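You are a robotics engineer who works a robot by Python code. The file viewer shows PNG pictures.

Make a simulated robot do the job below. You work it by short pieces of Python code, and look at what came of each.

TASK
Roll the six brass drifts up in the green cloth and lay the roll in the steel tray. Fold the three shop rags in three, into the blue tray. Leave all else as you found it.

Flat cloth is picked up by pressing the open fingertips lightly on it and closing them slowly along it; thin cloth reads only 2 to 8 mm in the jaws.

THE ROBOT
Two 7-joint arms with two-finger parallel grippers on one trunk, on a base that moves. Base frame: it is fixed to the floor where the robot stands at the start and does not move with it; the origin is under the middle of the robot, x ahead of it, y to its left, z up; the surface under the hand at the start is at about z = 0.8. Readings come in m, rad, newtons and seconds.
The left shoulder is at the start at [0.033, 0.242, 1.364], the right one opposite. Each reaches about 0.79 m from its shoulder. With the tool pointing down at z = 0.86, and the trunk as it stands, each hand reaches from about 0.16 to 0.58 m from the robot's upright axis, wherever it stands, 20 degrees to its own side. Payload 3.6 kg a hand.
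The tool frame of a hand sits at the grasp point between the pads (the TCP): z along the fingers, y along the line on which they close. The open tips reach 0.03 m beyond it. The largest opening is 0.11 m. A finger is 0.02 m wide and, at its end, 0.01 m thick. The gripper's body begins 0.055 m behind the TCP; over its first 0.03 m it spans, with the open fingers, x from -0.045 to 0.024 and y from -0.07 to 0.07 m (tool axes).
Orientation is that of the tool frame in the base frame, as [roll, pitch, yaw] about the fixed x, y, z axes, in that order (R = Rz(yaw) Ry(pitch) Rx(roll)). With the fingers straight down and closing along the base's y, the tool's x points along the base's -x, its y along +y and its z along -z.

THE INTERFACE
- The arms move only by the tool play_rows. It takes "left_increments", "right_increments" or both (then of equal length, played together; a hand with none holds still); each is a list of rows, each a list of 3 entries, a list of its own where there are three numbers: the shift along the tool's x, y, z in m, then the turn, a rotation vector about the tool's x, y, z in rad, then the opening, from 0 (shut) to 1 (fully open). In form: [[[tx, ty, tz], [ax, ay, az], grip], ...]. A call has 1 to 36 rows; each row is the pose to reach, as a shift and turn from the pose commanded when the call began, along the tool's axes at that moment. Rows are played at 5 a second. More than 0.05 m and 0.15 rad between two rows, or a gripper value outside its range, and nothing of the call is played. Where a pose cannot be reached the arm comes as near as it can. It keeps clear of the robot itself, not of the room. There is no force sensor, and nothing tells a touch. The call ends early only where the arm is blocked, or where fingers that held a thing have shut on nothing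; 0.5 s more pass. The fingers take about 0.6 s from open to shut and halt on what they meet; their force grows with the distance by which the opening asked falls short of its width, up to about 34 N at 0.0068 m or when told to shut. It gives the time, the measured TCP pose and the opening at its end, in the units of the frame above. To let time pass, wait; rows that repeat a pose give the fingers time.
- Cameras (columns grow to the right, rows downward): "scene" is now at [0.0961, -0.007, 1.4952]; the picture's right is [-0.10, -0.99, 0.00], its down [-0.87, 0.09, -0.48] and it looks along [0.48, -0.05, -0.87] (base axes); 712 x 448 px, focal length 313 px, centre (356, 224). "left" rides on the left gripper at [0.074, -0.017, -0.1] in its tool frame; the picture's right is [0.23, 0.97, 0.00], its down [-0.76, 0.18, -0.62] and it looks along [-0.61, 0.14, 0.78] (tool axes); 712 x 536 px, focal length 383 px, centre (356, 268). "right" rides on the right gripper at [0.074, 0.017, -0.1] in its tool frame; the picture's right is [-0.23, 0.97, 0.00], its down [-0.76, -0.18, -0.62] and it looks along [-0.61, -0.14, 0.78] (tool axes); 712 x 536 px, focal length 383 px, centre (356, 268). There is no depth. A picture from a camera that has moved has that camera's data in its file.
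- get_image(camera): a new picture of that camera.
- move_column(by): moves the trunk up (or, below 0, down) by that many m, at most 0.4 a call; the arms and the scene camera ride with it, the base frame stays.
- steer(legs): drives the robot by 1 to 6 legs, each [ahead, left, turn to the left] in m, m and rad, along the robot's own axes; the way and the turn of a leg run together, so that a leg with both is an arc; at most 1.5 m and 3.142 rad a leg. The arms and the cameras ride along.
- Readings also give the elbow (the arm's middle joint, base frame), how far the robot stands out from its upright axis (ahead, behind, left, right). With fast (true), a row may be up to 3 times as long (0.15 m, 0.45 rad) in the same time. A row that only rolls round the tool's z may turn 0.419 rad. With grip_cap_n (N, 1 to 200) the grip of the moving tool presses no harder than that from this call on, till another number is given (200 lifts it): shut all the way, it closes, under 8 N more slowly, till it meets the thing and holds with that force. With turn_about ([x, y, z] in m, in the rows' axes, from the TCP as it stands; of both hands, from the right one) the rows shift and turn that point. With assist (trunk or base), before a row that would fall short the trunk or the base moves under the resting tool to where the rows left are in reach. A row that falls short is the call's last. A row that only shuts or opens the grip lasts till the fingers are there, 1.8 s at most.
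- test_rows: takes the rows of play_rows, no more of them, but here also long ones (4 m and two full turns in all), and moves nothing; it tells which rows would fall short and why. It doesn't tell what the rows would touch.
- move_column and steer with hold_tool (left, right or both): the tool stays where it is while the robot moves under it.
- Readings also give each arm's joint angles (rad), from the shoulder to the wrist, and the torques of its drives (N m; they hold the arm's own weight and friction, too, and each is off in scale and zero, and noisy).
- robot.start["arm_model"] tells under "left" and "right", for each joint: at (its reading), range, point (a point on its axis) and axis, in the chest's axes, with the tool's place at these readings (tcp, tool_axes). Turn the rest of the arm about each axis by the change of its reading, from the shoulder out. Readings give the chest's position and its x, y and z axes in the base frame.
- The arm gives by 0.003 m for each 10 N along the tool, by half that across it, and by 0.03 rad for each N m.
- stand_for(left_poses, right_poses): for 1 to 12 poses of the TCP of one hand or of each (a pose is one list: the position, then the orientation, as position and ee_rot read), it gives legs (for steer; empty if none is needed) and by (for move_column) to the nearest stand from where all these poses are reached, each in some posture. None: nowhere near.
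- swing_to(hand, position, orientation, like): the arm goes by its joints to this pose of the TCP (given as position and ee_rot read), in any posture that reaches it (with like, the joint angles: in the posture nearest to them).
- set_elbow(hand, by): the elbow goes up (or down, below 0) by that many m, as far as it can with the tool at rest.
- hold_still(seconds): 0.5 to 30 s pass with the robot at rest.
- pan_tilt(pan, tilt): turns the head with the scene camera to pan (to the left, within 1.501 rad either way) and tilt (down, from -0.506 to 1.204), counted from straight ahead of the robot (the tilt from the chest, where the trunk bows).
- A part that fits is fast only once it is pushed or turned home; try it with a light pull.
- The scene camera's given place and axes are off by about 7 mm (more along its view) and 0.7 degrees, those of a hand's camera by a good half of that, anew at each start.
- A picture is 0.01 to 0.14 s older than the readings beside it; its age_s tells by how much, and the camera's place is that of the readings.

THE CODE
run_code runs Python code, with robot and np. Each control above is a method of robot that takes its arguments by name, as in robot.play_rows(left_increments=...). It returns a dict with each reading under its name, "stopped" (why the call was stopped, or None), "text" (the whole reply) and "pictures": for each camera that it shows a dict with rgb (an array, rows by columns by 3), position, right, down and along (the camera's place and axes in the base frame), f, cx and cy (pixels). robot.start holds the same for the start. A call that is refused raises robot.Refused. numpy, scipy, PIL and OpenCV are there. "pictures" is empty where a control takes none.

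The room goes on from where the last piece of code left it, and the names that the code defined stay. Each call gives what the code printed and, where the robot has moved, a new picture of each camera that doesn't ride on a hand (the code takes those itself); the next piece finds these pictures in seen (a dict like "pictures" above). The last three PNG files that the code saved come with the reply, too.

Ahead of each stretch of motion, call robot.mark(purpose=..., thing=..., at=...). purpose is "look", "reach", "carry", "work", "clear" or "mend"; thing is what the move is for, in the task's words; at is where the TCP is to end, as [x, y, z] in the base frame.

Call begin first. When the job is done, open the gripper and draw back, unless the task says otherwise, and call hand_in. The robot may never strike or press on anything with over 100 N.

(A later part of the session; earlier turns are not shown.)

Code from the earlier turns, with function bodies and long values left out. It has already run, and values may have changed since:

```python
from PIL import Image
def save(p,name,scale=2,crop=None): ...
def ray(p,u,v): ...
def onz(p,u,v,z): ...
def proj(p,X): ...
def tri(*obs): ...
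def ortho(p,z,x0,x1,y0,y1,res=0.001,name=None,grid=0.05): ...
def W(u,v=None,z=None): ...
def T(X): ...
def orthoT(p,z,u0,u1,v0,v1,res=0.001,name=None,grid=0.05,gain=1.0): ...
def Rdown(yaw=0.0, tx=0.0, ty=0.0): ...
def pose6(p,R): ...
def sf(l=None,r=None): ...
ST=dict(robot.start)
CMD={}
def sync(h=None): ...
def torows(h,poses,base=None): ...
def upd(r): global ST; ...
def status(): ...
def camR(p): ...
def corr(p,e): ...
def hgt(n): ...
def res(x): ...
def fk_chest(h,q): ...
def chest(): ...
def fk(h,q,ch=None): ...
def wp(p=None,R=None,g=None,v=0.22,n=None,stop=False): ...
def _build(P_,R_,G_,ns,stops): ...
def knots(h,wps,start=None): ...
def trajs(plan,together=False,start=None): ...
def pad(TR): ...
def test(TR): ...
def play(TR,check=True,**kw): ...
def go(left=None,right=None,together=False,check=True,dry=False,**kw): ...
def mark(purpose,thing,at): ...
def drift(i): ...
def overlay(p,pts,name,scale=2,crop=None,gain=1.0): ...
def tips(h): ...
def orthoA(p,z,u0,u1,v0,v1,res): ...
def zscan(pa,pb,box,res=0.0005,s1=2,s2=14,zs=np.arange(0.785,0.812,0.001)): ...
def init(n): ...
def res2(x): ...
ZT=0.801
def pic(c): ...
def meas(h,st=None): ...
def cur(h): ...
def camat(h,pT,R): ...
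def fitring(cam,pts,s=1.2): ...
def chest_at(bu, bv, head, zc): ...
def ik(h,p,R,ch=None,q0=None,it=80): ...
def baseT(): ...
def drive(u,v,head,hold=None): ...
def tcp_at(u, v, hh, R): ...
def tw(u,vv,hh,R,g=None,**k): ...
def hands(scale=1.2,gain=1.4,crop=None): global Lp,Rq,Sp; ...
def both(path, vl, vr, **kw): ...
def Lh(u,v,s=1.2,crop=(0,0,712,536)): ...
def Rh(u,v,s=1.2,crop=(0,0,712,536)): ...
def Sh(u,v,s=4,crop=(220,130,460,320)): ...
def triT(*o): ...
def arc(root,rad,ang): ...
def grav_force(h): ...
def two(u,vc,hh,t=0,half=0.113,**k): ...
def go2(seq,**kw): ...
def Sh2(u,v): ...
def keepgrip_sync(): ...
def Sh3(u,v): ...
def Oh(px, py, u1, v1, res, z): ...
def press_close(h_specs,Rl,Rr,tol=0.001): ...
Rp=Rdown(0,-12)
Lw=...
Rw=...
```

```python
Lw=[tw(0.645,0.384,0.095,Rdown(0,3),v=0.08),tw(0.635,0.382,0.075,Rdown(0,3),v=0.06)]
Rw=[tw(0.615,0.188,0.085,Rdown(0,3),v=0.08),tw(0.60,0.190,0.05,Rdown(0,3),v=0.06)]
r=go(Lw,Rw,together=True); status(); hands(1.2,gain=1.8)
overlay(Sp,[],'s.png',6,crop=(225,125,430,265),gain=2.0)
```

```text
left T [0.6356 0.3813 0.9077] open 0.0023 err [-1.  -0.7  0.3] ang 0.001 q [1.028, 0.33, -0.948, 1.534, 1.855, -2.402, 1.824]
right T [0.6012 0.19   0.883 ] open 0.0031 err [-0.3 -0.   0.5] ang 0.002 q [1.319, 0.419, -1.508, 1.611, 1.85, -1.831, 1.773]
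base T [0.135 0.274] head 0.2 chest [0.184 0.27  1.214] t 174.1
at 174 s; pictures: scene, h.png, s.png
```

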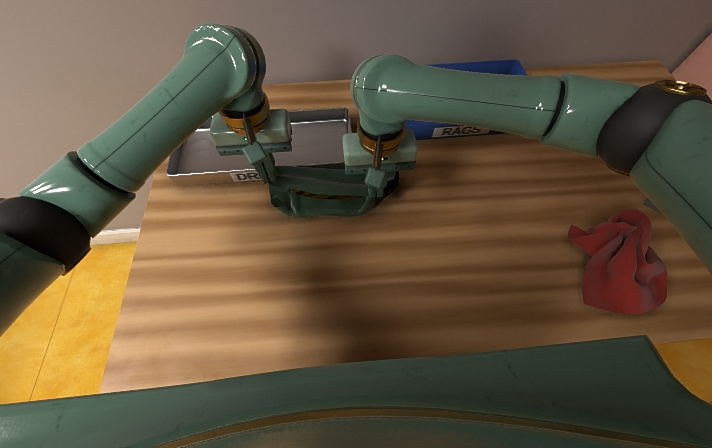

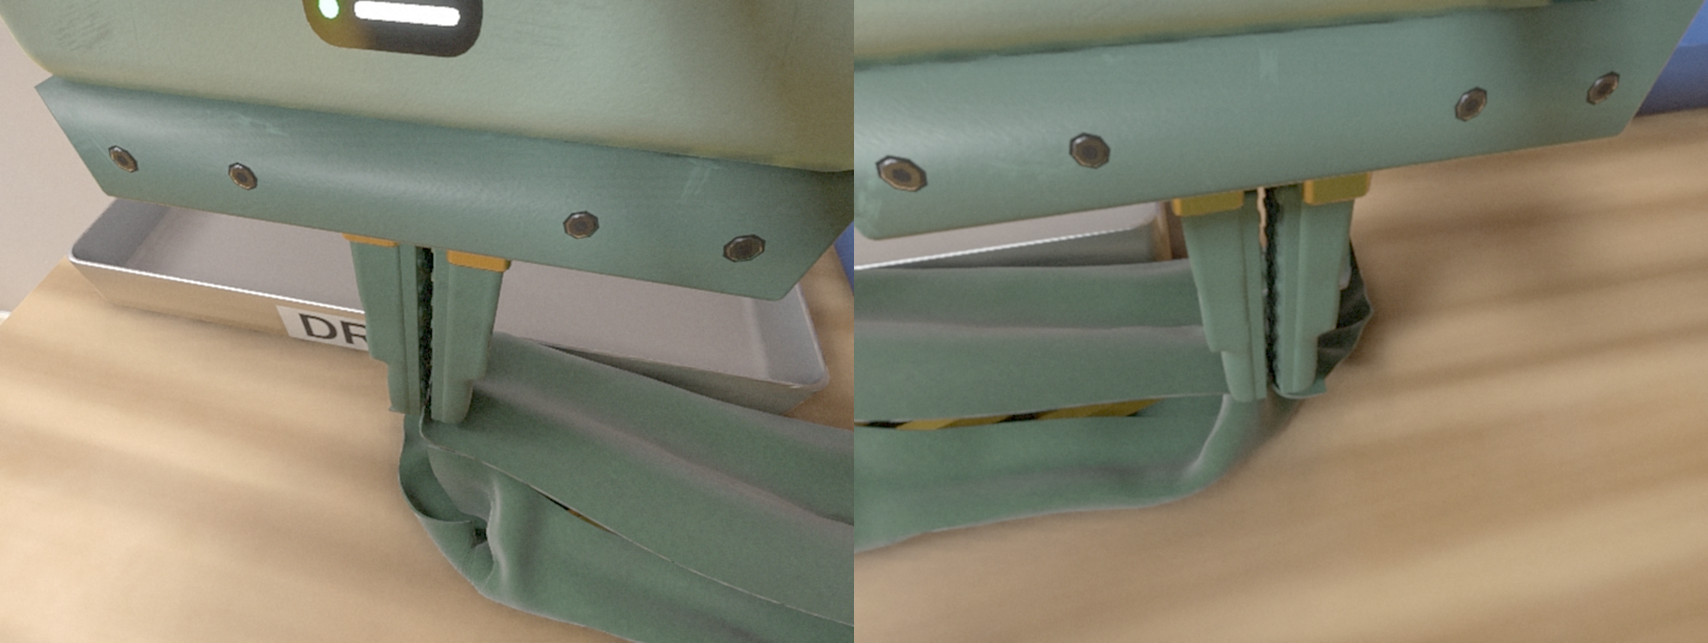

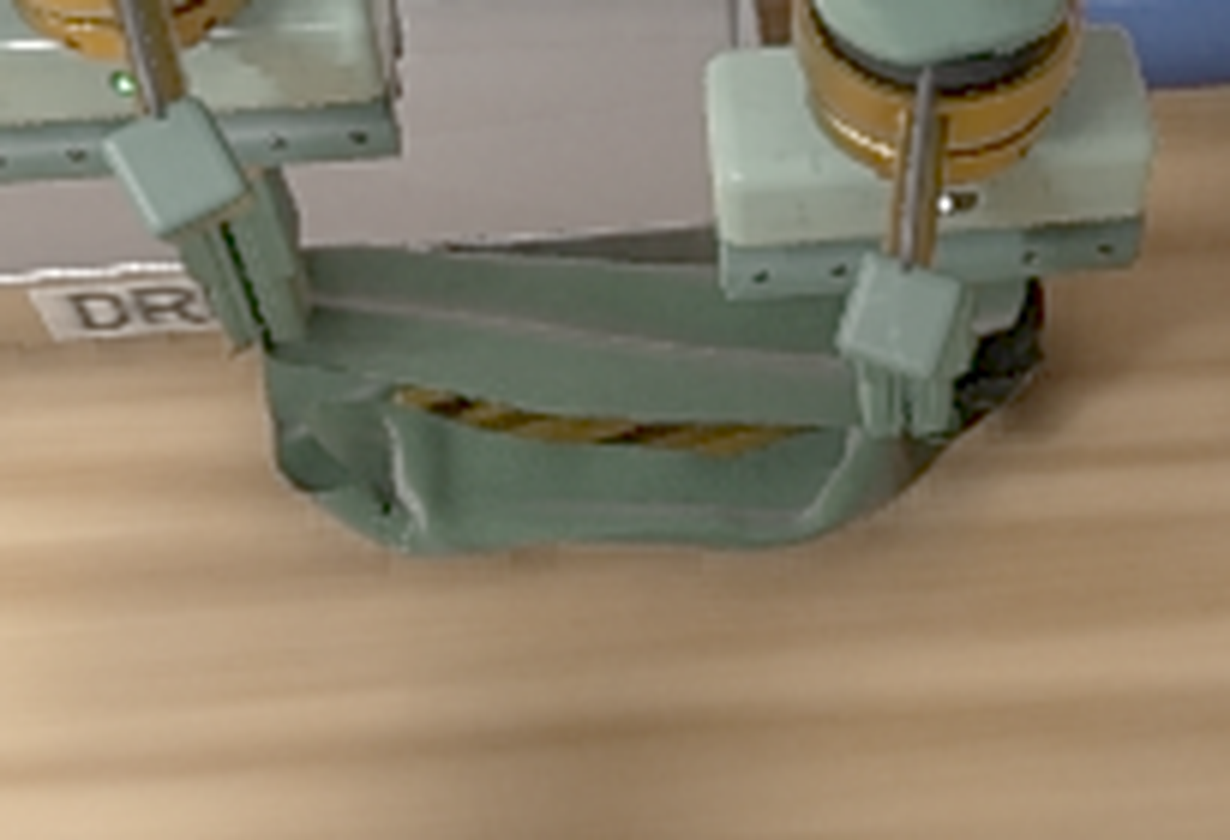

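```python
Rw=[tw(0.60,0.186,0.05,Rdown(0,3),0.028,n=3),tw(0.58,0.17,0.10,Rdown(0,0),0.032,v=0.1),tw(0.52,0.09,0.14,Rdown(10,0),v=0.15)]
Lw=[wp(n=5),tw(0.69,0.385,0.095,Rdown(0,3),v=0.1),tw(0.74,0.385,0.06,Rdown(0,3),v=0.08)]
r=go(Lw,Rw); status(); hands(1.2,gain=1.8)
overlay(Sp,[],'s.png',6,crop=(225,110,430,250),gain=2.0)
```

```text
left T [0.7404 0.3839 0.8932] open 0.0023 err [-1.2 -1.1  0.8] ang 0.002 q [1.211, 0.072, -0.853, 0.812, 1.508, -2.1, 1.237]
right T [0.5186 0.0894 0.9724] open 0.0304 err [-1.4 -0.6  0.4] ang 0.002 q [1.457, 0.86, -1.477, 2.21, 2.023, -1.941, 1.803]
base T [0.135 0.274] head 0.2 chest [0.184 0.269 1.213] t 177.1
at 177 s; pictures: scene, h.png, s.png
```

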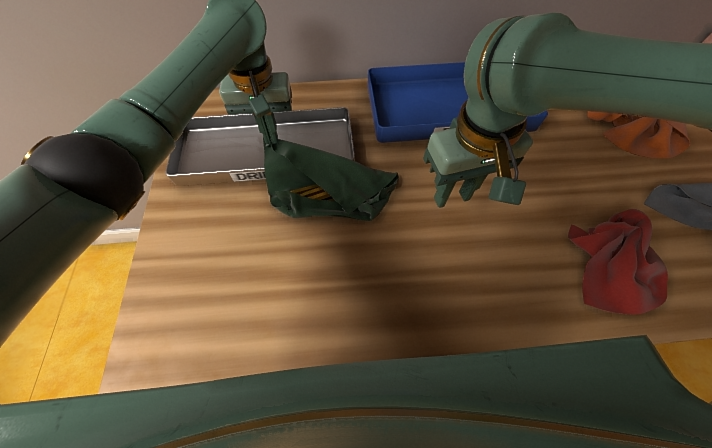

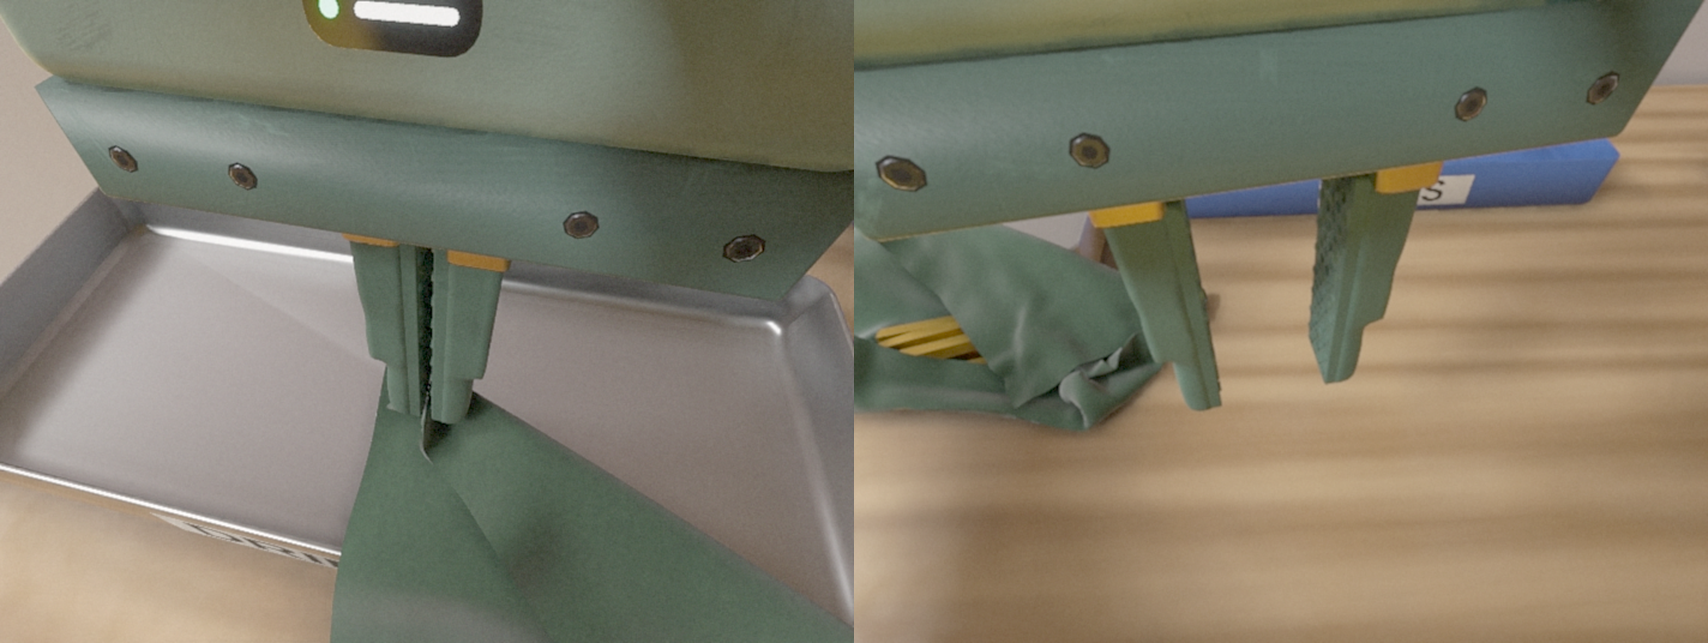

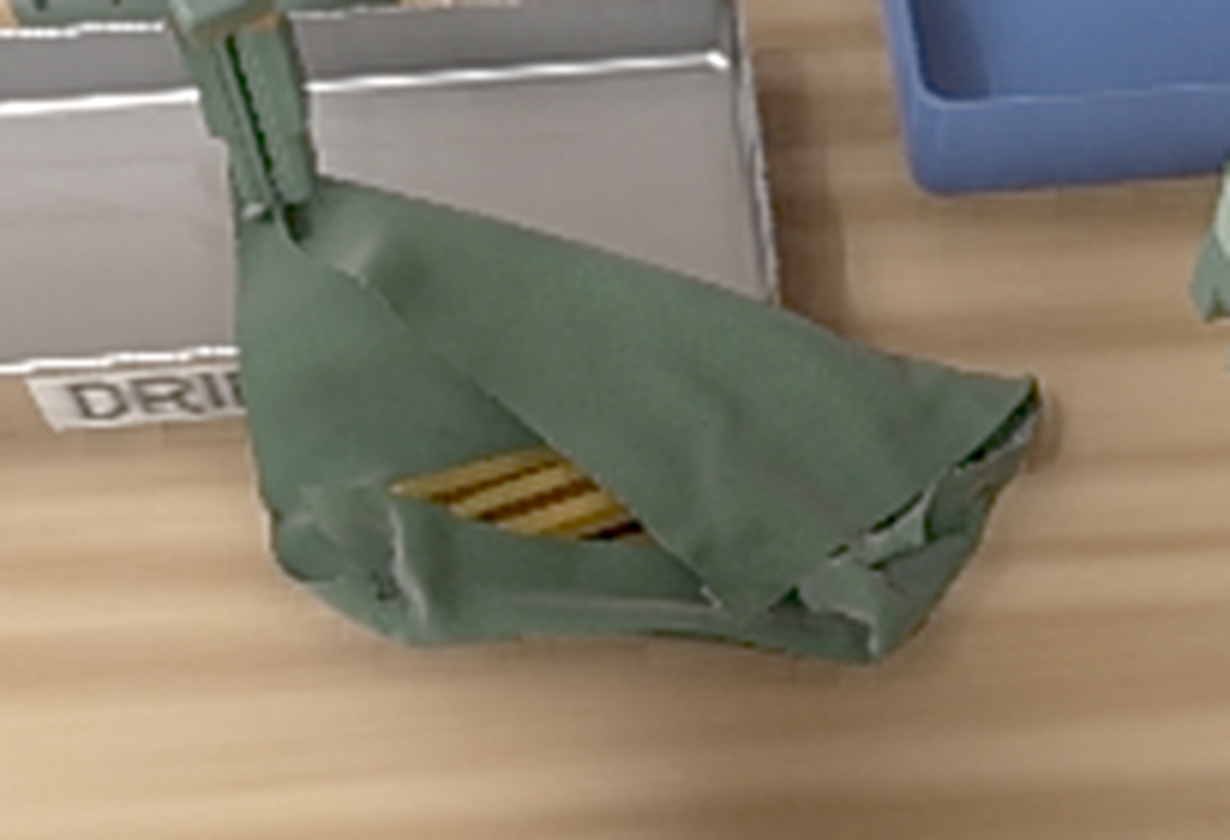

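```python
overlay(Rq,[],None,5,crop=(420,150,712,380),gain=2.0).rotate(180).save('r.png')
orthoT(Sp,ZT+0.012,0.52,0.78,0.10,0.46,0.0003,'o.png',grid=0.02,gain=1.9)
def Sh4(u,v): return Sh(u,v,6,(225,110,430,250))
print(triT(Rh(1016,407),Sh4(738,627)),triT(Rh(1086,429),Sh4(872,660)))
```

```text
(array([0.5813, 0.2443, 0.0127]), [1.8, 0.7]) (array([0.5683, 0.2016, 0.0057]), [1.2, 0.4])
at 177 s; pictures: r.png, o.png
```

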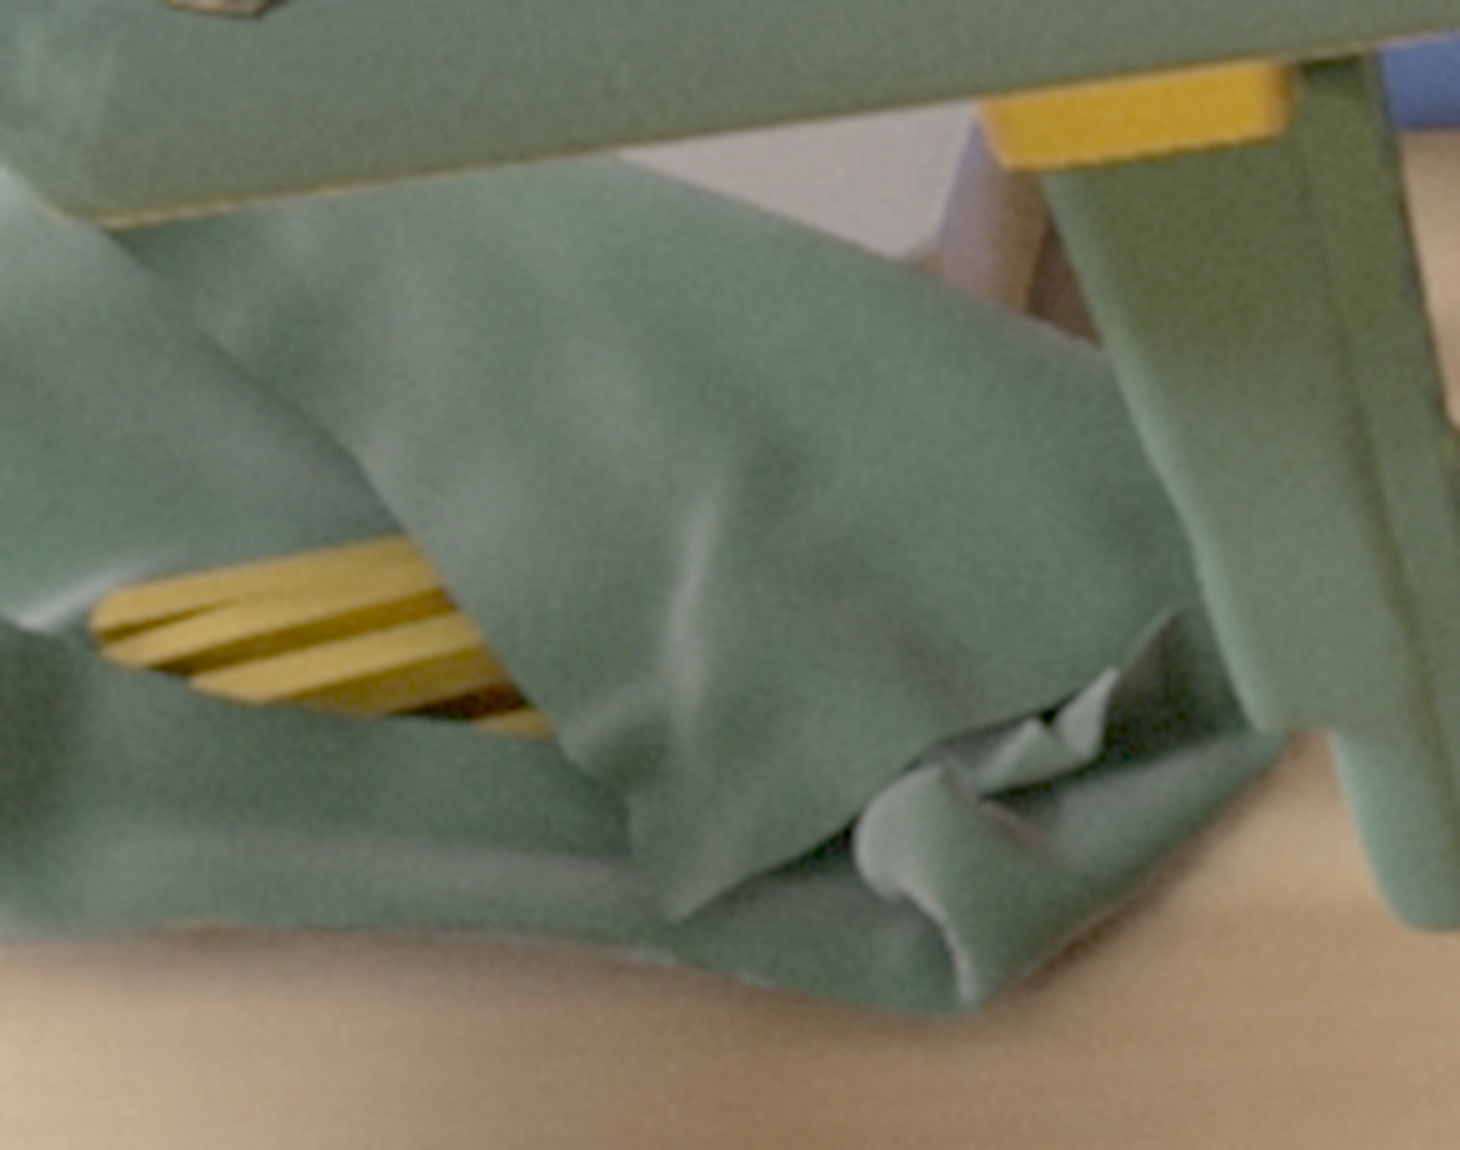

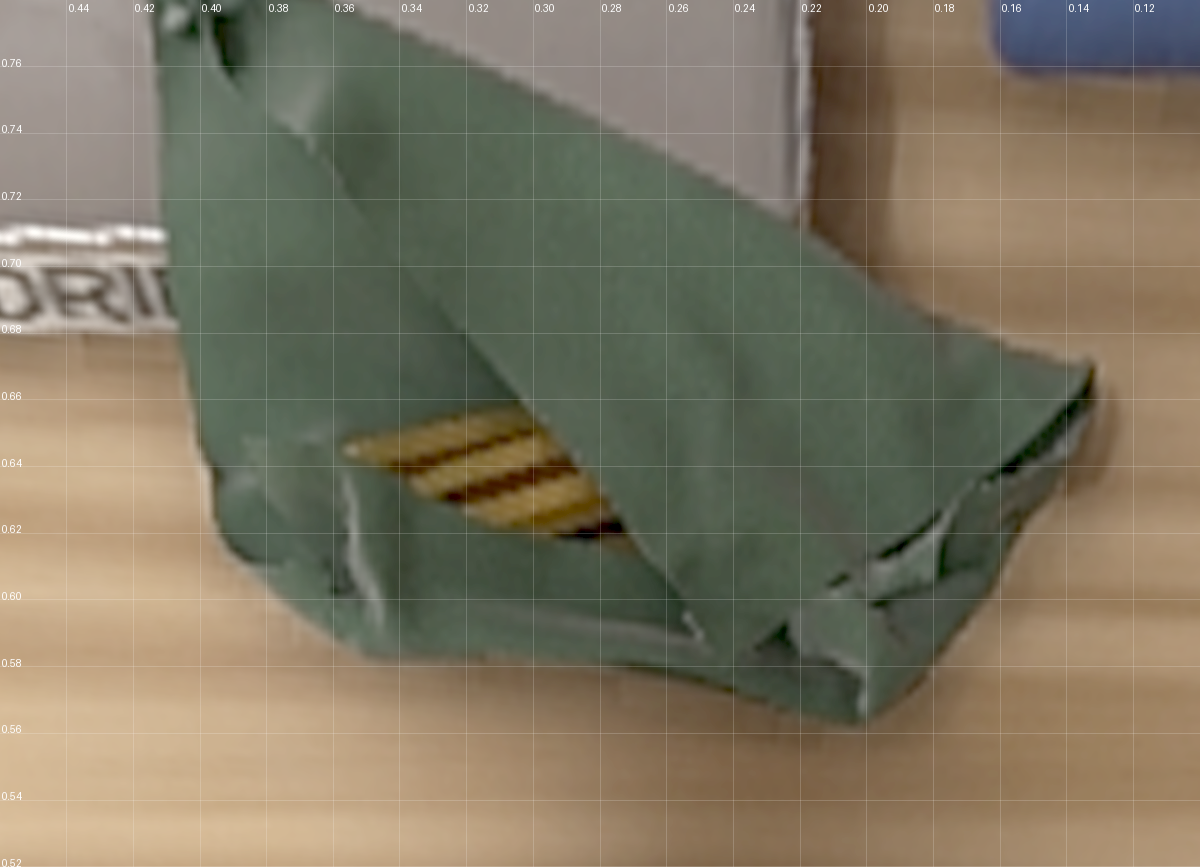

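```python
def err(h): return T(meas(h)[0]-CMD[h][0])
def touch(h,u,vv,R,h0,hmin,step=0.003,thr=0.0012):
    hh=h0
    while True:
        e=err(h)[2]
        if e>thr or hh<=hmin: return hh,e
        hh=max(hmin,hh-step)
        go(**{h:[tw(u,vv,hh,R,n=1)]},check=False)
Rr2=Rdown(15,0)
r=go(right=[tw(0.615,0.225,0.07,Rr2,0.032),tw(0.622,0.240,0.032,Rr2,v=0.08)]); status(); hands(1.5,gain=1.8,crop=(100,0,612,400))
```

```text
left T [0.7407 0.3843 0.8932] open 0.0023 err [-0.8 -0.7  0.8] ang 0.002 q [1.211, 0.07, -0.853, 0.81, 1.506, -2.098, 1.234]
right T [0.6219 0.24   0.8641] open 0.0304 err [-0.1 -0.   0.1] ang 0.006 q [1.267, 0.248, -1.471, 1.428, 1.733, -1.812, 1.487]
base T [0.135 0.274] head 0.2 chest [0.184 0.269 1.213] t 179.1
at 179 s; pictures: scene, h.png
```

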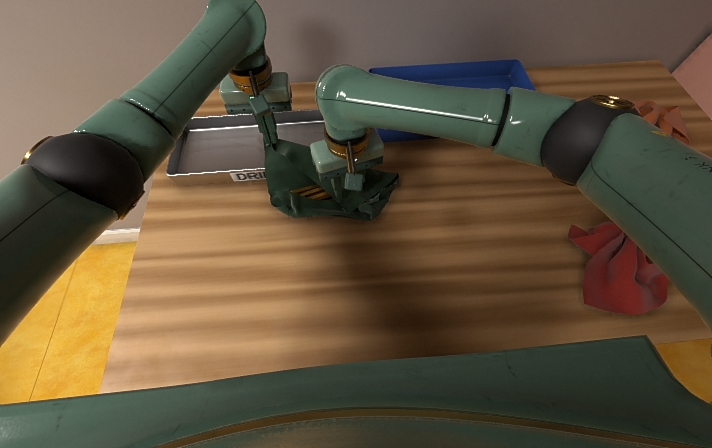

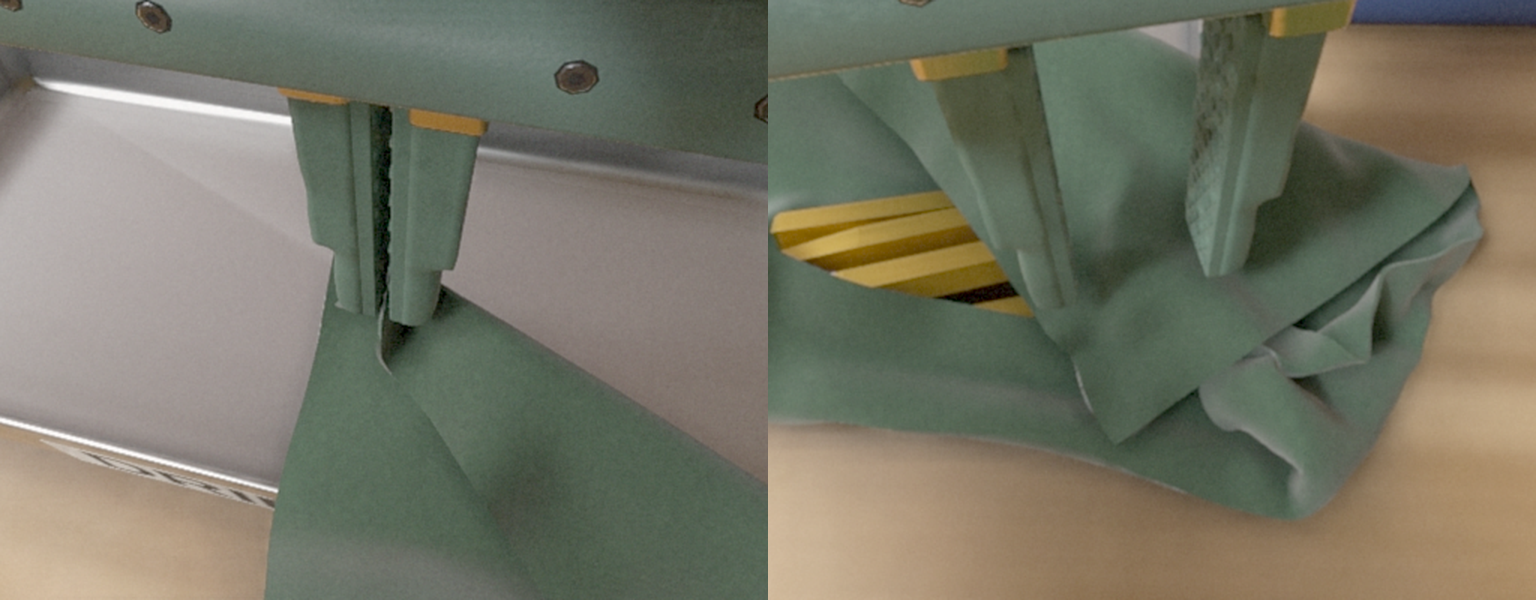

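```python
go(right=[tw(0.624,0.240,0.024,Rr2,v=0.03)])
hh,e=touch('right',0.624,0.240,Rr2,0.024,0.008,step=0.0035); print(hh,e)
r=go(right=[wp(g=0.004,n=6),wp(g=0,n=1)]); status()
if 0.001<ST['right_opening']<0.009:
    r=go(right=[tw(0.63,0.236,0.055,Rr2,v=0.06)]); status()
hands(1.5,gain=1.8,crop=(100,0,612,400))
```

```text
0.013500000000000002 0.0012132233011866722
left T [0.7404 0.3841 0.8932] open 0.0023 err [-1.2 -0.9  0.8] ang 0.003 q [1.211, 0.07, -0.853, 0.81, 1.508, -2.098, 1.234]
right T [0.6233 0.2402 0.847 ] open 0.002 err [-0.7  0.2  1.5] ang 0.004 q [1.237, 0.234, -1.475, 1.386, 1.689, -1.777, 1.447]
base T [0.135 0.274] head 0.2 chest [0.184 0.269 1.213] t 184.2
left T [0.7406 0.3843 0.8932] open 0.0023 err [-0.9 -0.7  0.8] ang 0.002 q [1.211, 0.072, -0.853, 0.81, 1.506, -2.096, 1.234]
right T [0.6299 0.2354 0.8873] open 0.002 err [-0.1 -0.6  0.3] ang 0.004 q [1.314, 0.26, -1.461, 1.438, 1.796, -1.852, 1.497]
base T [0.135 0.274] head 0.2 chest [0.184 0.269 1.213] t 185.5
at 186 s; pictures: scene, h.png
```

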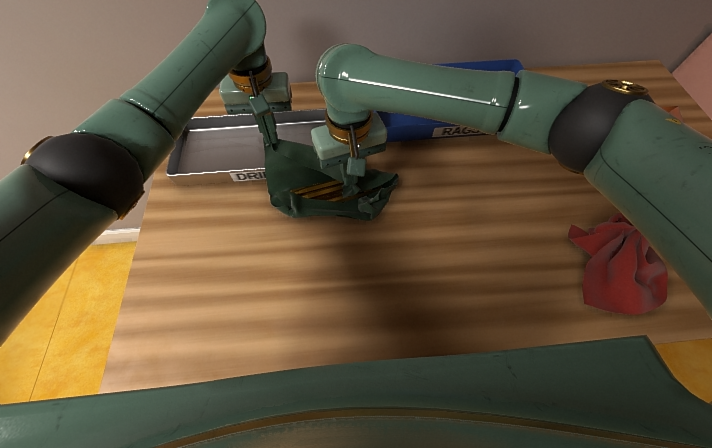

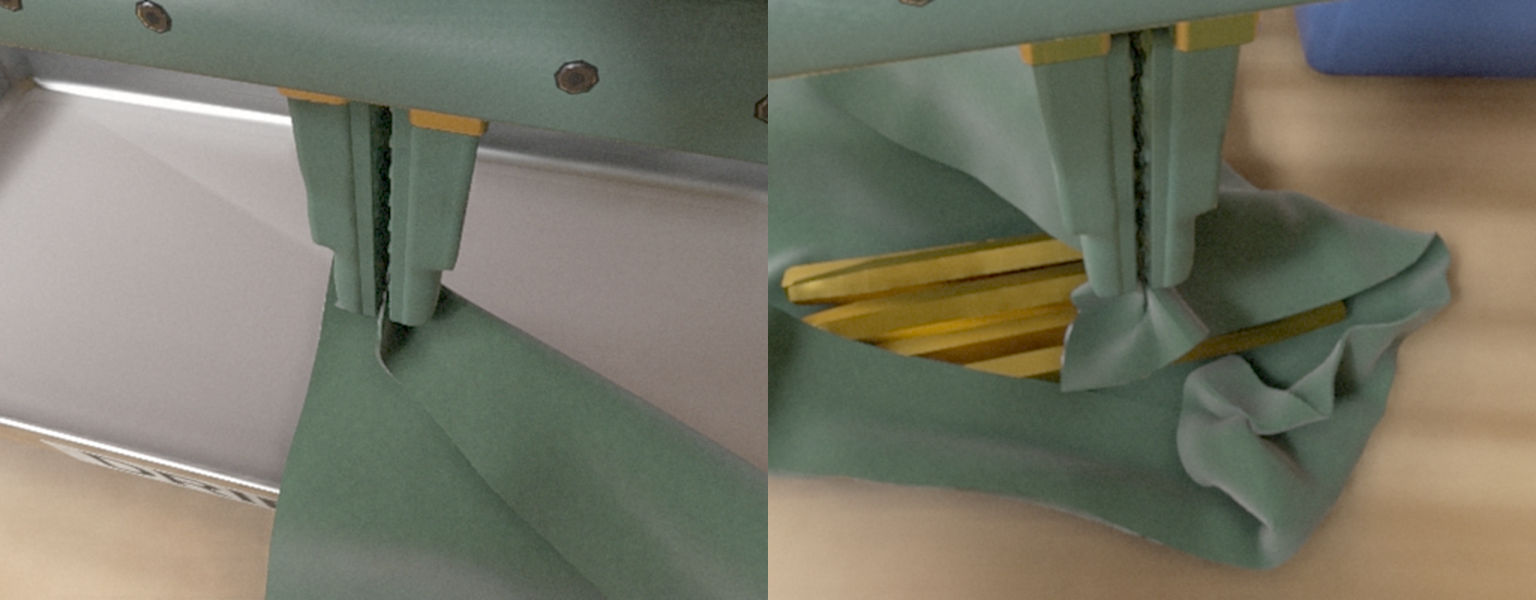

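```python
Rw=[tw(0.67,0.215,0.085,Rdown(8,0),v=0.1),tw(0.735,0.20,0.065,Rdown(0,0),v=0.1),tw(0.74,0.194,0.062,Rdown(0,0),0.03,n=3),tw(0.735,0.17,0.11,Rdown(0,-5),v=0.1),tw(0.56,0.11,0.10,Rdown(0,-10))]
Lw=[wp(n=3),tw(0.742,0.385,0.055,Rdown(0,3),n=4),tw(0.745,0.391,0.052,Rdown(0,3),0.03,n=3),tw(0.74,0.42,0.11,Rdown(0,-5),v=0.1),tw(0.56,0.45,0.10,Rdown(0,-10))]
r=go(Lw,Rw,together=True); status(); hands(1.2,gain=1.8)
orthoT(Sp,ZT+0.012,0.52,0.82,0.08,0.48,0.0003,'o.png',grid=0.02,gain=1.9)
```

```text
left T [0.5538 0.4494 0.9339] open 0.03 err [-1.  -0.6  0.7] ang 0.004 q [0.869, 0.696, -0.918, 2.164, 1.777, -2.349, 1.984]
right T [0.5537 0.1099 0.9336] open 0.0296 err [-1.  -0.1  0.3] ang 0.004 q [1.344, 0.782, -1.489, 2.15, 1.684, -1.852, 1.951]
base T [0.135 0.274] head 0.2 chest [0.184 0.269 1.213] t 190.1
at 190 s; pictures: scene, h.png, o.png
```

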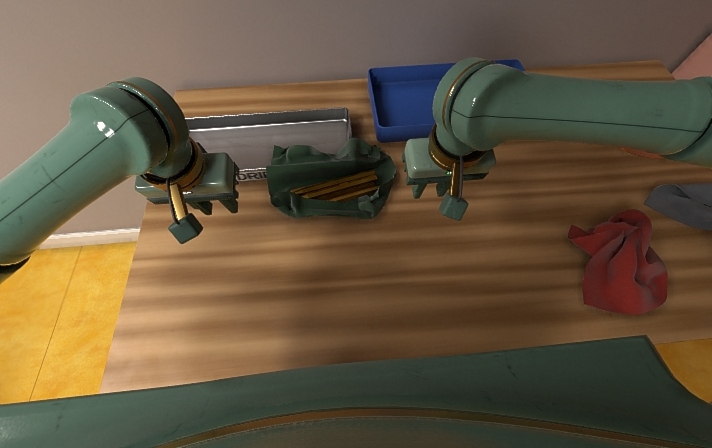

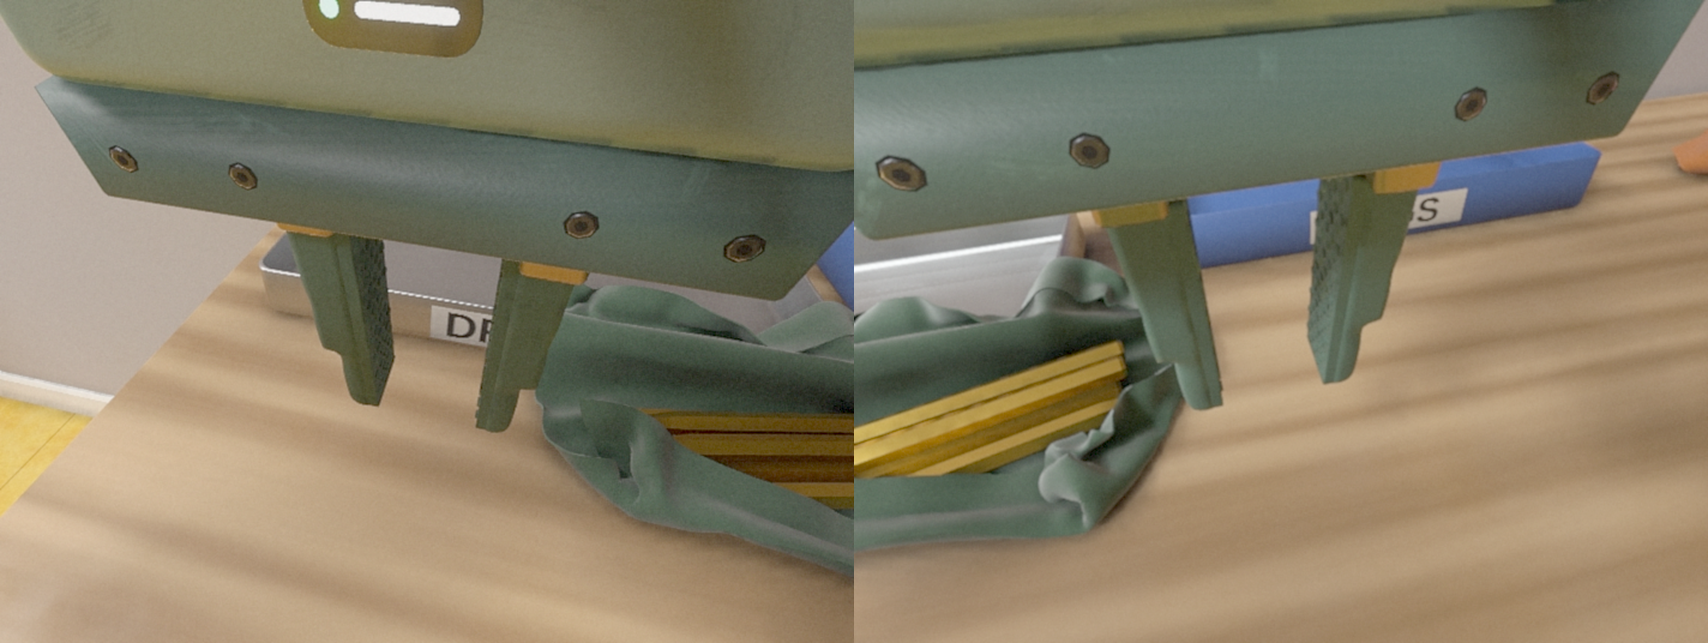

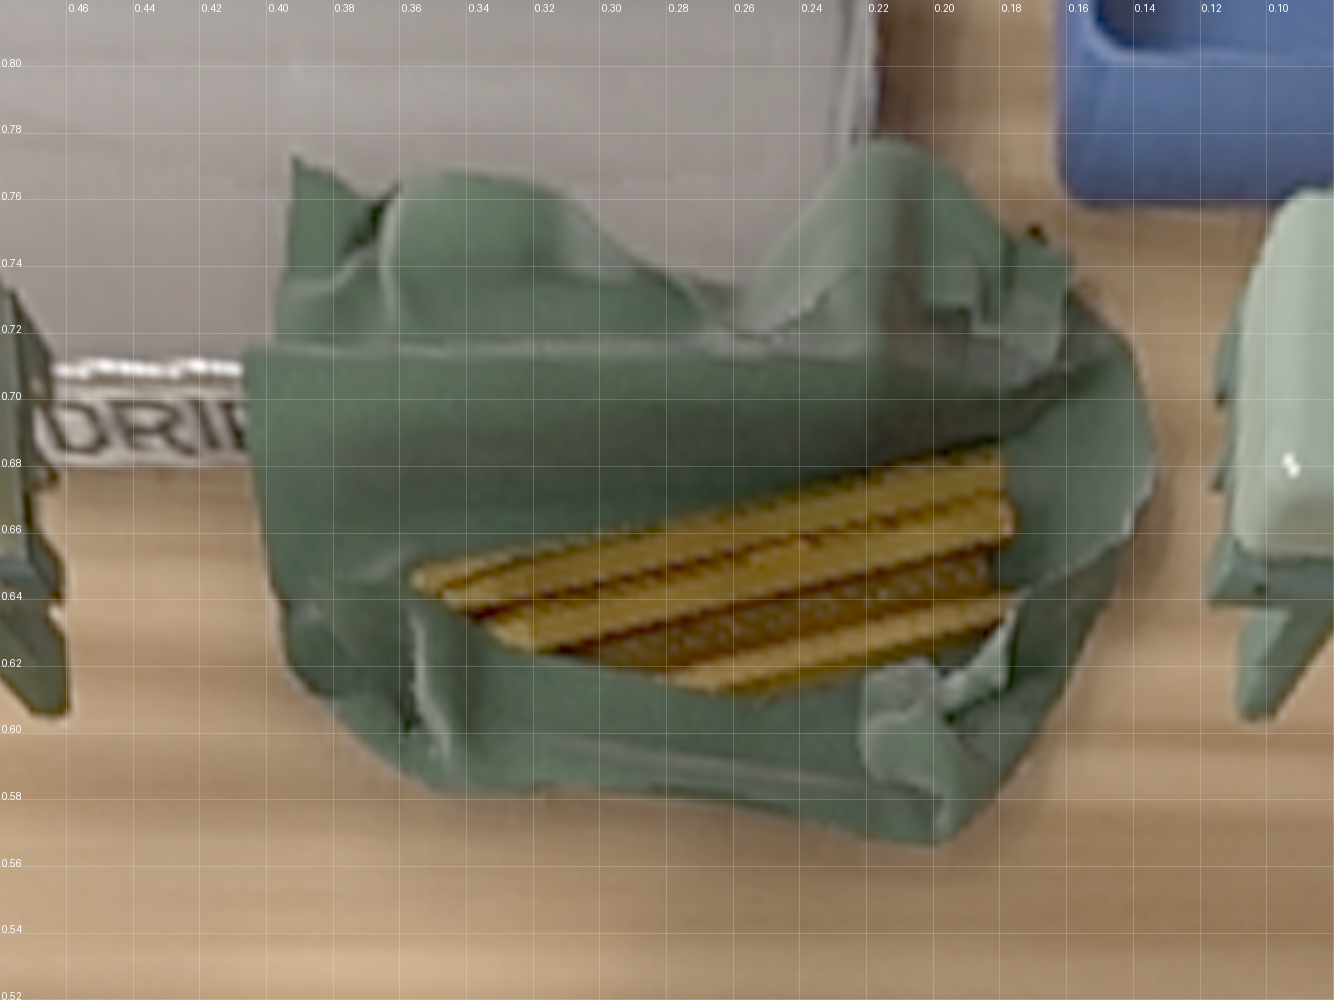

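```python
a=overlay(Lp,[],None,5,crop=(110,60,310,260),gain=2.2).rotate(180);b=overlay(Rq,[],None,5,crop=(400,60,600,260),gain=2.2).rotate(180)
Image.fromarray(np.hstack([np.array(a),np.array(b)])).save('h.png')
overlay(Sp,[],'s.png',12,crop=(260,165,400,225),gain=2.2)
O=lambda x,y: Oh(x,y,0.82,0.48,0.0003,0.012)
print(triT(Lh(581,402),O(305,575)),triT(Lh(640,412),O(415,610)),triT(Lh(636,500),O(447,755)))
print(triT(Rh(1116,412),O(1008,625)),triT(Rh(1040,480),O(862,725)),triT(Rh(1088,529),O(938,840)),triT(Rh(1075,447),O(925,663)))
```

```text
(array([0.6309, 0.3828, 0.0335]), [2.0, 0.6]) (array([0.626 , 0.3528, 0.0336]), [5.4, 1.6]) (array([0.5999, 0.3476, 0.0012]), [0.2, 0.0])
(array([0.621 , 0.1804, 0.0273]), [1.6, 0.5]) (array([0.6035, 0.2213, 0.0088]), [1.5, 0.4]) (array([0.5737, 0.1976, 0.0033]), [1.5, 0.4]) (array([0.6157, 0.2035, 0.0157]), [4.4, 1.3])
at 190 s; pictures: h.png, s.png
```

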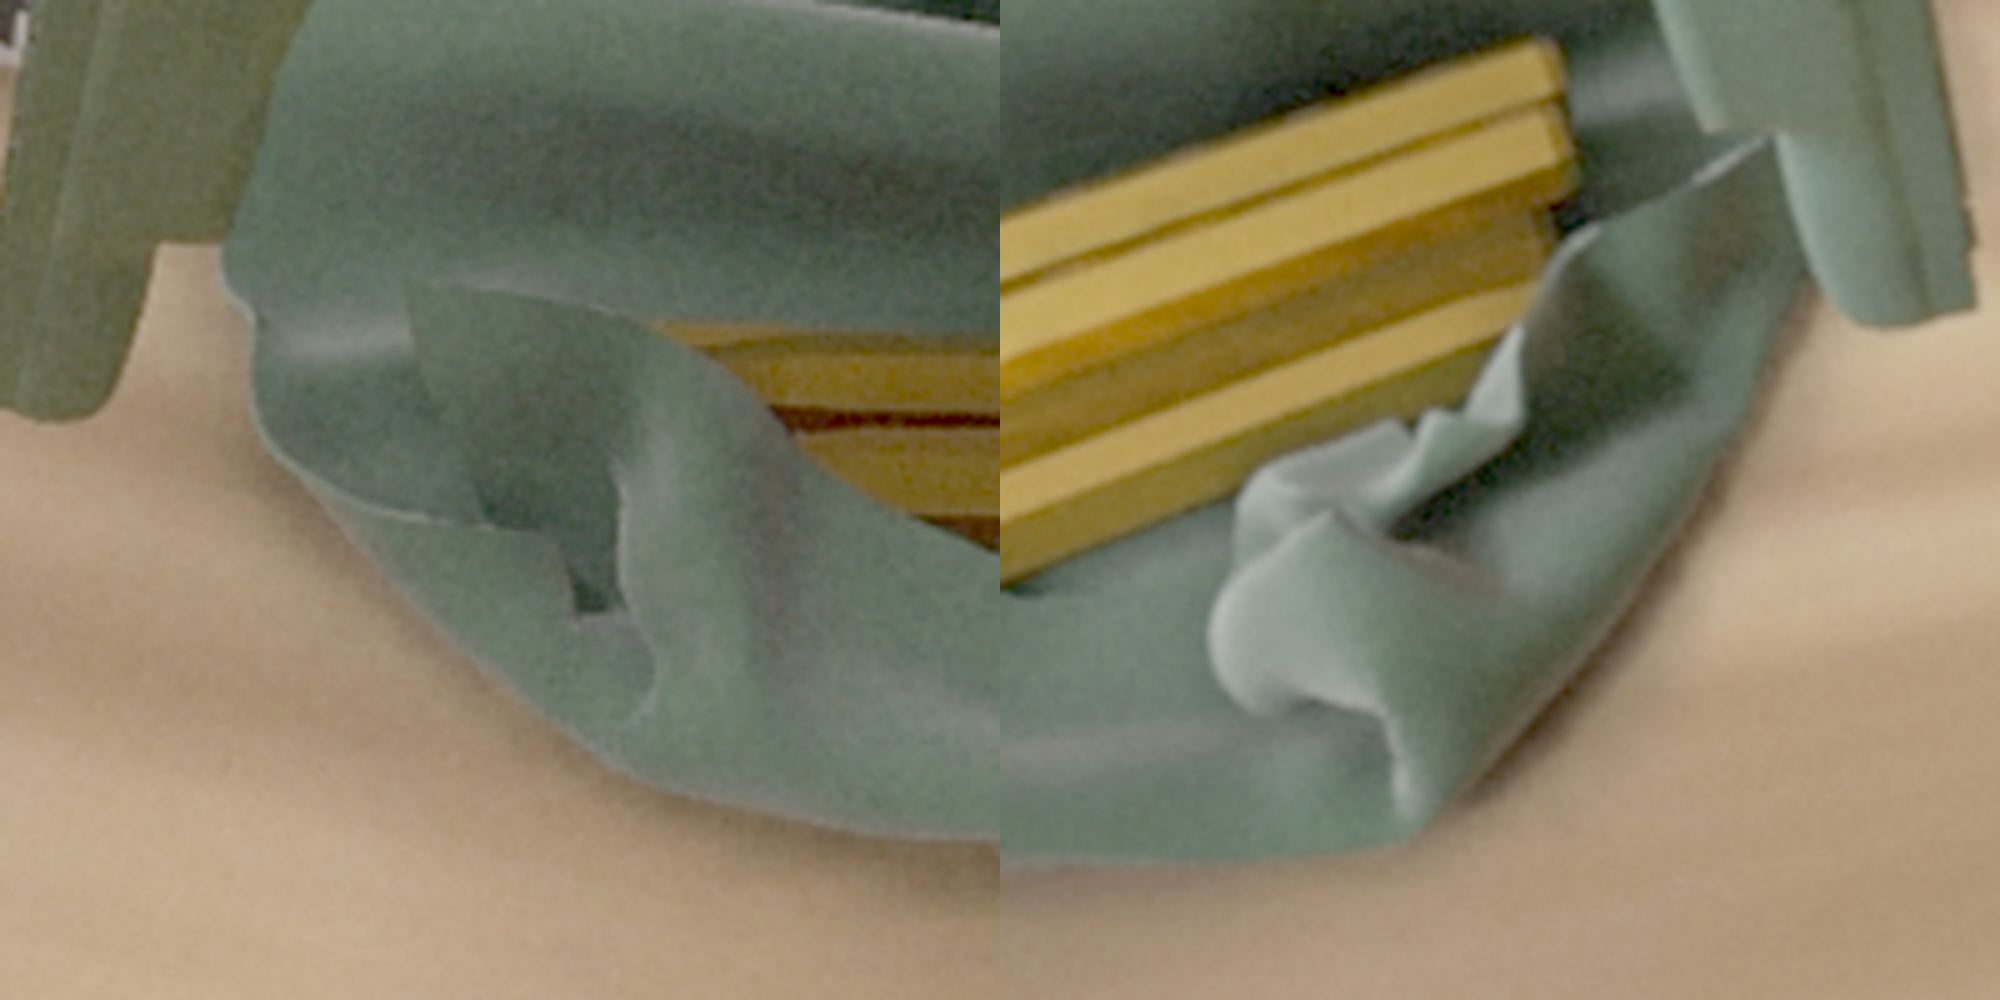

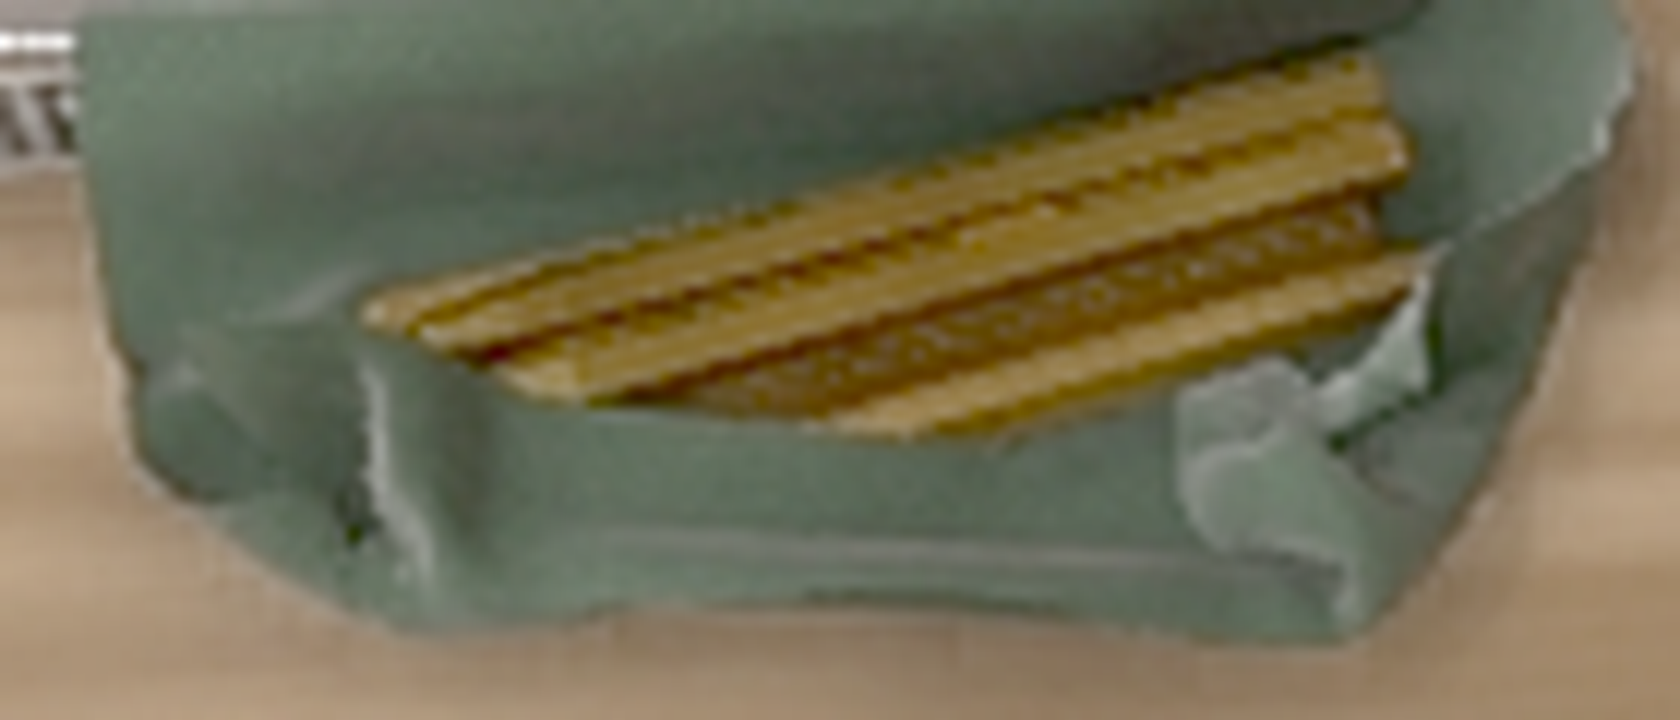

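```python
Lw=[tw(0.624,0.372,0.055,Rdown(-90,0),0.032)]
Rw=[tw(0.606,0.203,0.05,Rdown(95,0),0.032)]
r=go(Lw,Rw,together=True); status(); hands(1.6,gain=2.0,crop=(100,0,612,400))
```

```text
left T [0.6235 0.3719 0.8876] open 0.03 err [-0.5 -0.1  0.6] ang 0.002 q [0.874, 0.262, -0.82, 1.597, 1.707, -2.485, 0.26]
right T [0.6051 0.2026 0.8818] open 0.0328 err [-0.9 -0.4 -0.2] ang 0.005 q [1.255, 0.384, -1.433, 1.611, 1.772, -1.89, 0.155]
base T [0.135 0.274] head 0.2 chest [0.184 0.269 1.214] t 193.2
at 193 s; pictures: scene, h.png
```

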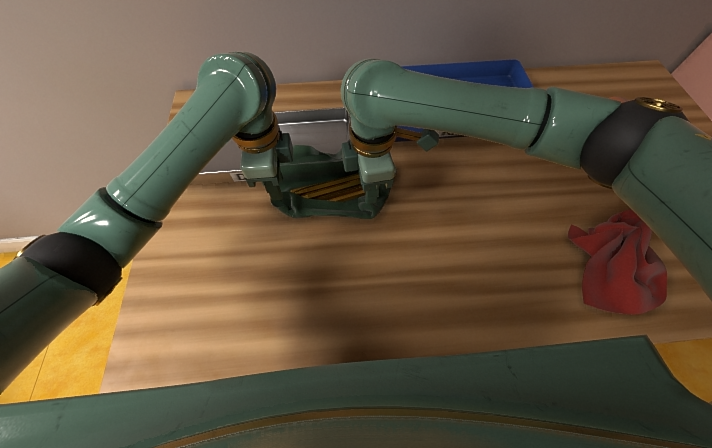

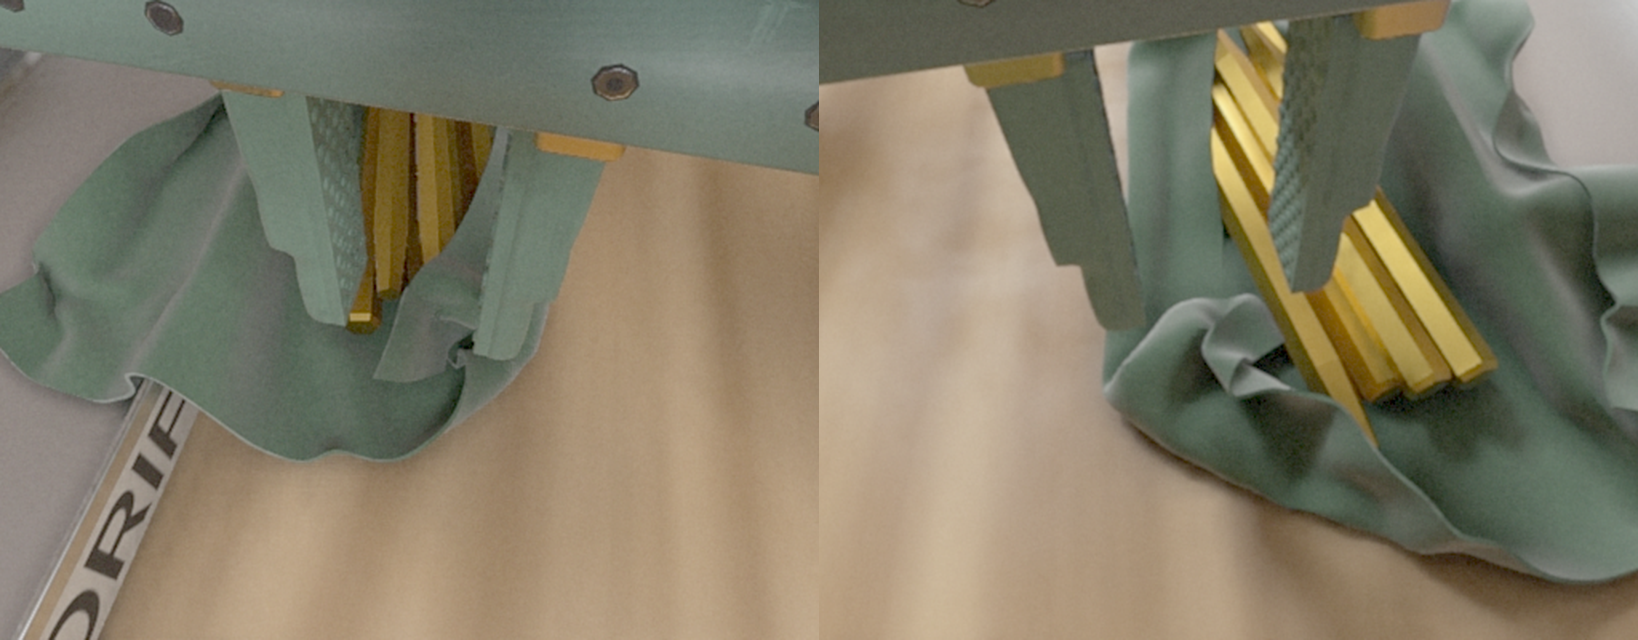

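```python
Lw=[tw(0.626,0.373,0.015,Rdown(-90,0),v=0.06),wp(n=1),tw(0.620,0.373,0.015,Rdown(-90,0),0.004,n=4),wp(g=0,n=1)]
Rw=[tw(0.602,0.200,0.009,Rdown(101,0),0.03,v=0.06),wp(n=1),tw(0.598,0.200,0.009,Rdown(101,0),0.004,n=4),wp(g=0,n=1)]
r=go(Lw,Rw,together=True); status()
assert min(ST['left_opening'],ST['right_opening'])>0.0005 and max(ST['left_opening'],ST['right_opening'])<0.011
Lw=[tw(0.595,0.378,0.045,Rdown(-90,-5),v=0.08),tw(0.54,0.378,0.035,Rdown(-90,-12),v=0.08)]
Rw=[tw(0.58,0.185,0.035,Rdown(98,-5),v=0.08),tw(0.545,0.165,0.03,Rdown(95,-12),v=0.08)]
r=go(Lw,Rw,together=True); status(); hands(1.2,gain=1.8)
orthoT(Sp,ZT+0.012,0.48,0.80,0.08,0.48,0.0003,'o.png',grid=0.02,gain=1.9)
```

```text
left T [0.6198 0.3726 0.8475] open 0.002 err [-0.2 -0.4  0.5] ang 0.005 q [0.792, 0.241, -0.801, 1.545, 1.518, -2.349, 0.103]
right T [0.5972 0.2001 0.8416] open 0.0027 err [-0.8  0.1  0.6] ang 0.006 q [1.166, 0.386, -1.438, 1.587, 1.646, -1.813, -0.005]
base T [0.135 0.274] head 0.2 chest [0.184 0.269 1.214] t 196.8
left T [0.5332 0.3771 0.8663] open 0.002 err [-0.6 -0.9 -0. ] ang 0.004 q [0.59, 0.401, -0.88, 2.079, 1.412, -2.431, 0.384]
right T [0.5379 0.1651 0.8617] open 0.0027 err [-0.8  0.1  0.2] ang 0.003 q [1.115, 0.595, -1.492, 2.051, 1.415, -1.864, 0.382]
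base T [0.135 0.274] head 0.2 chest [0.184 0.269 1.214] t 198.9
at 199 s; pictures: scene, h.png, o.png
```

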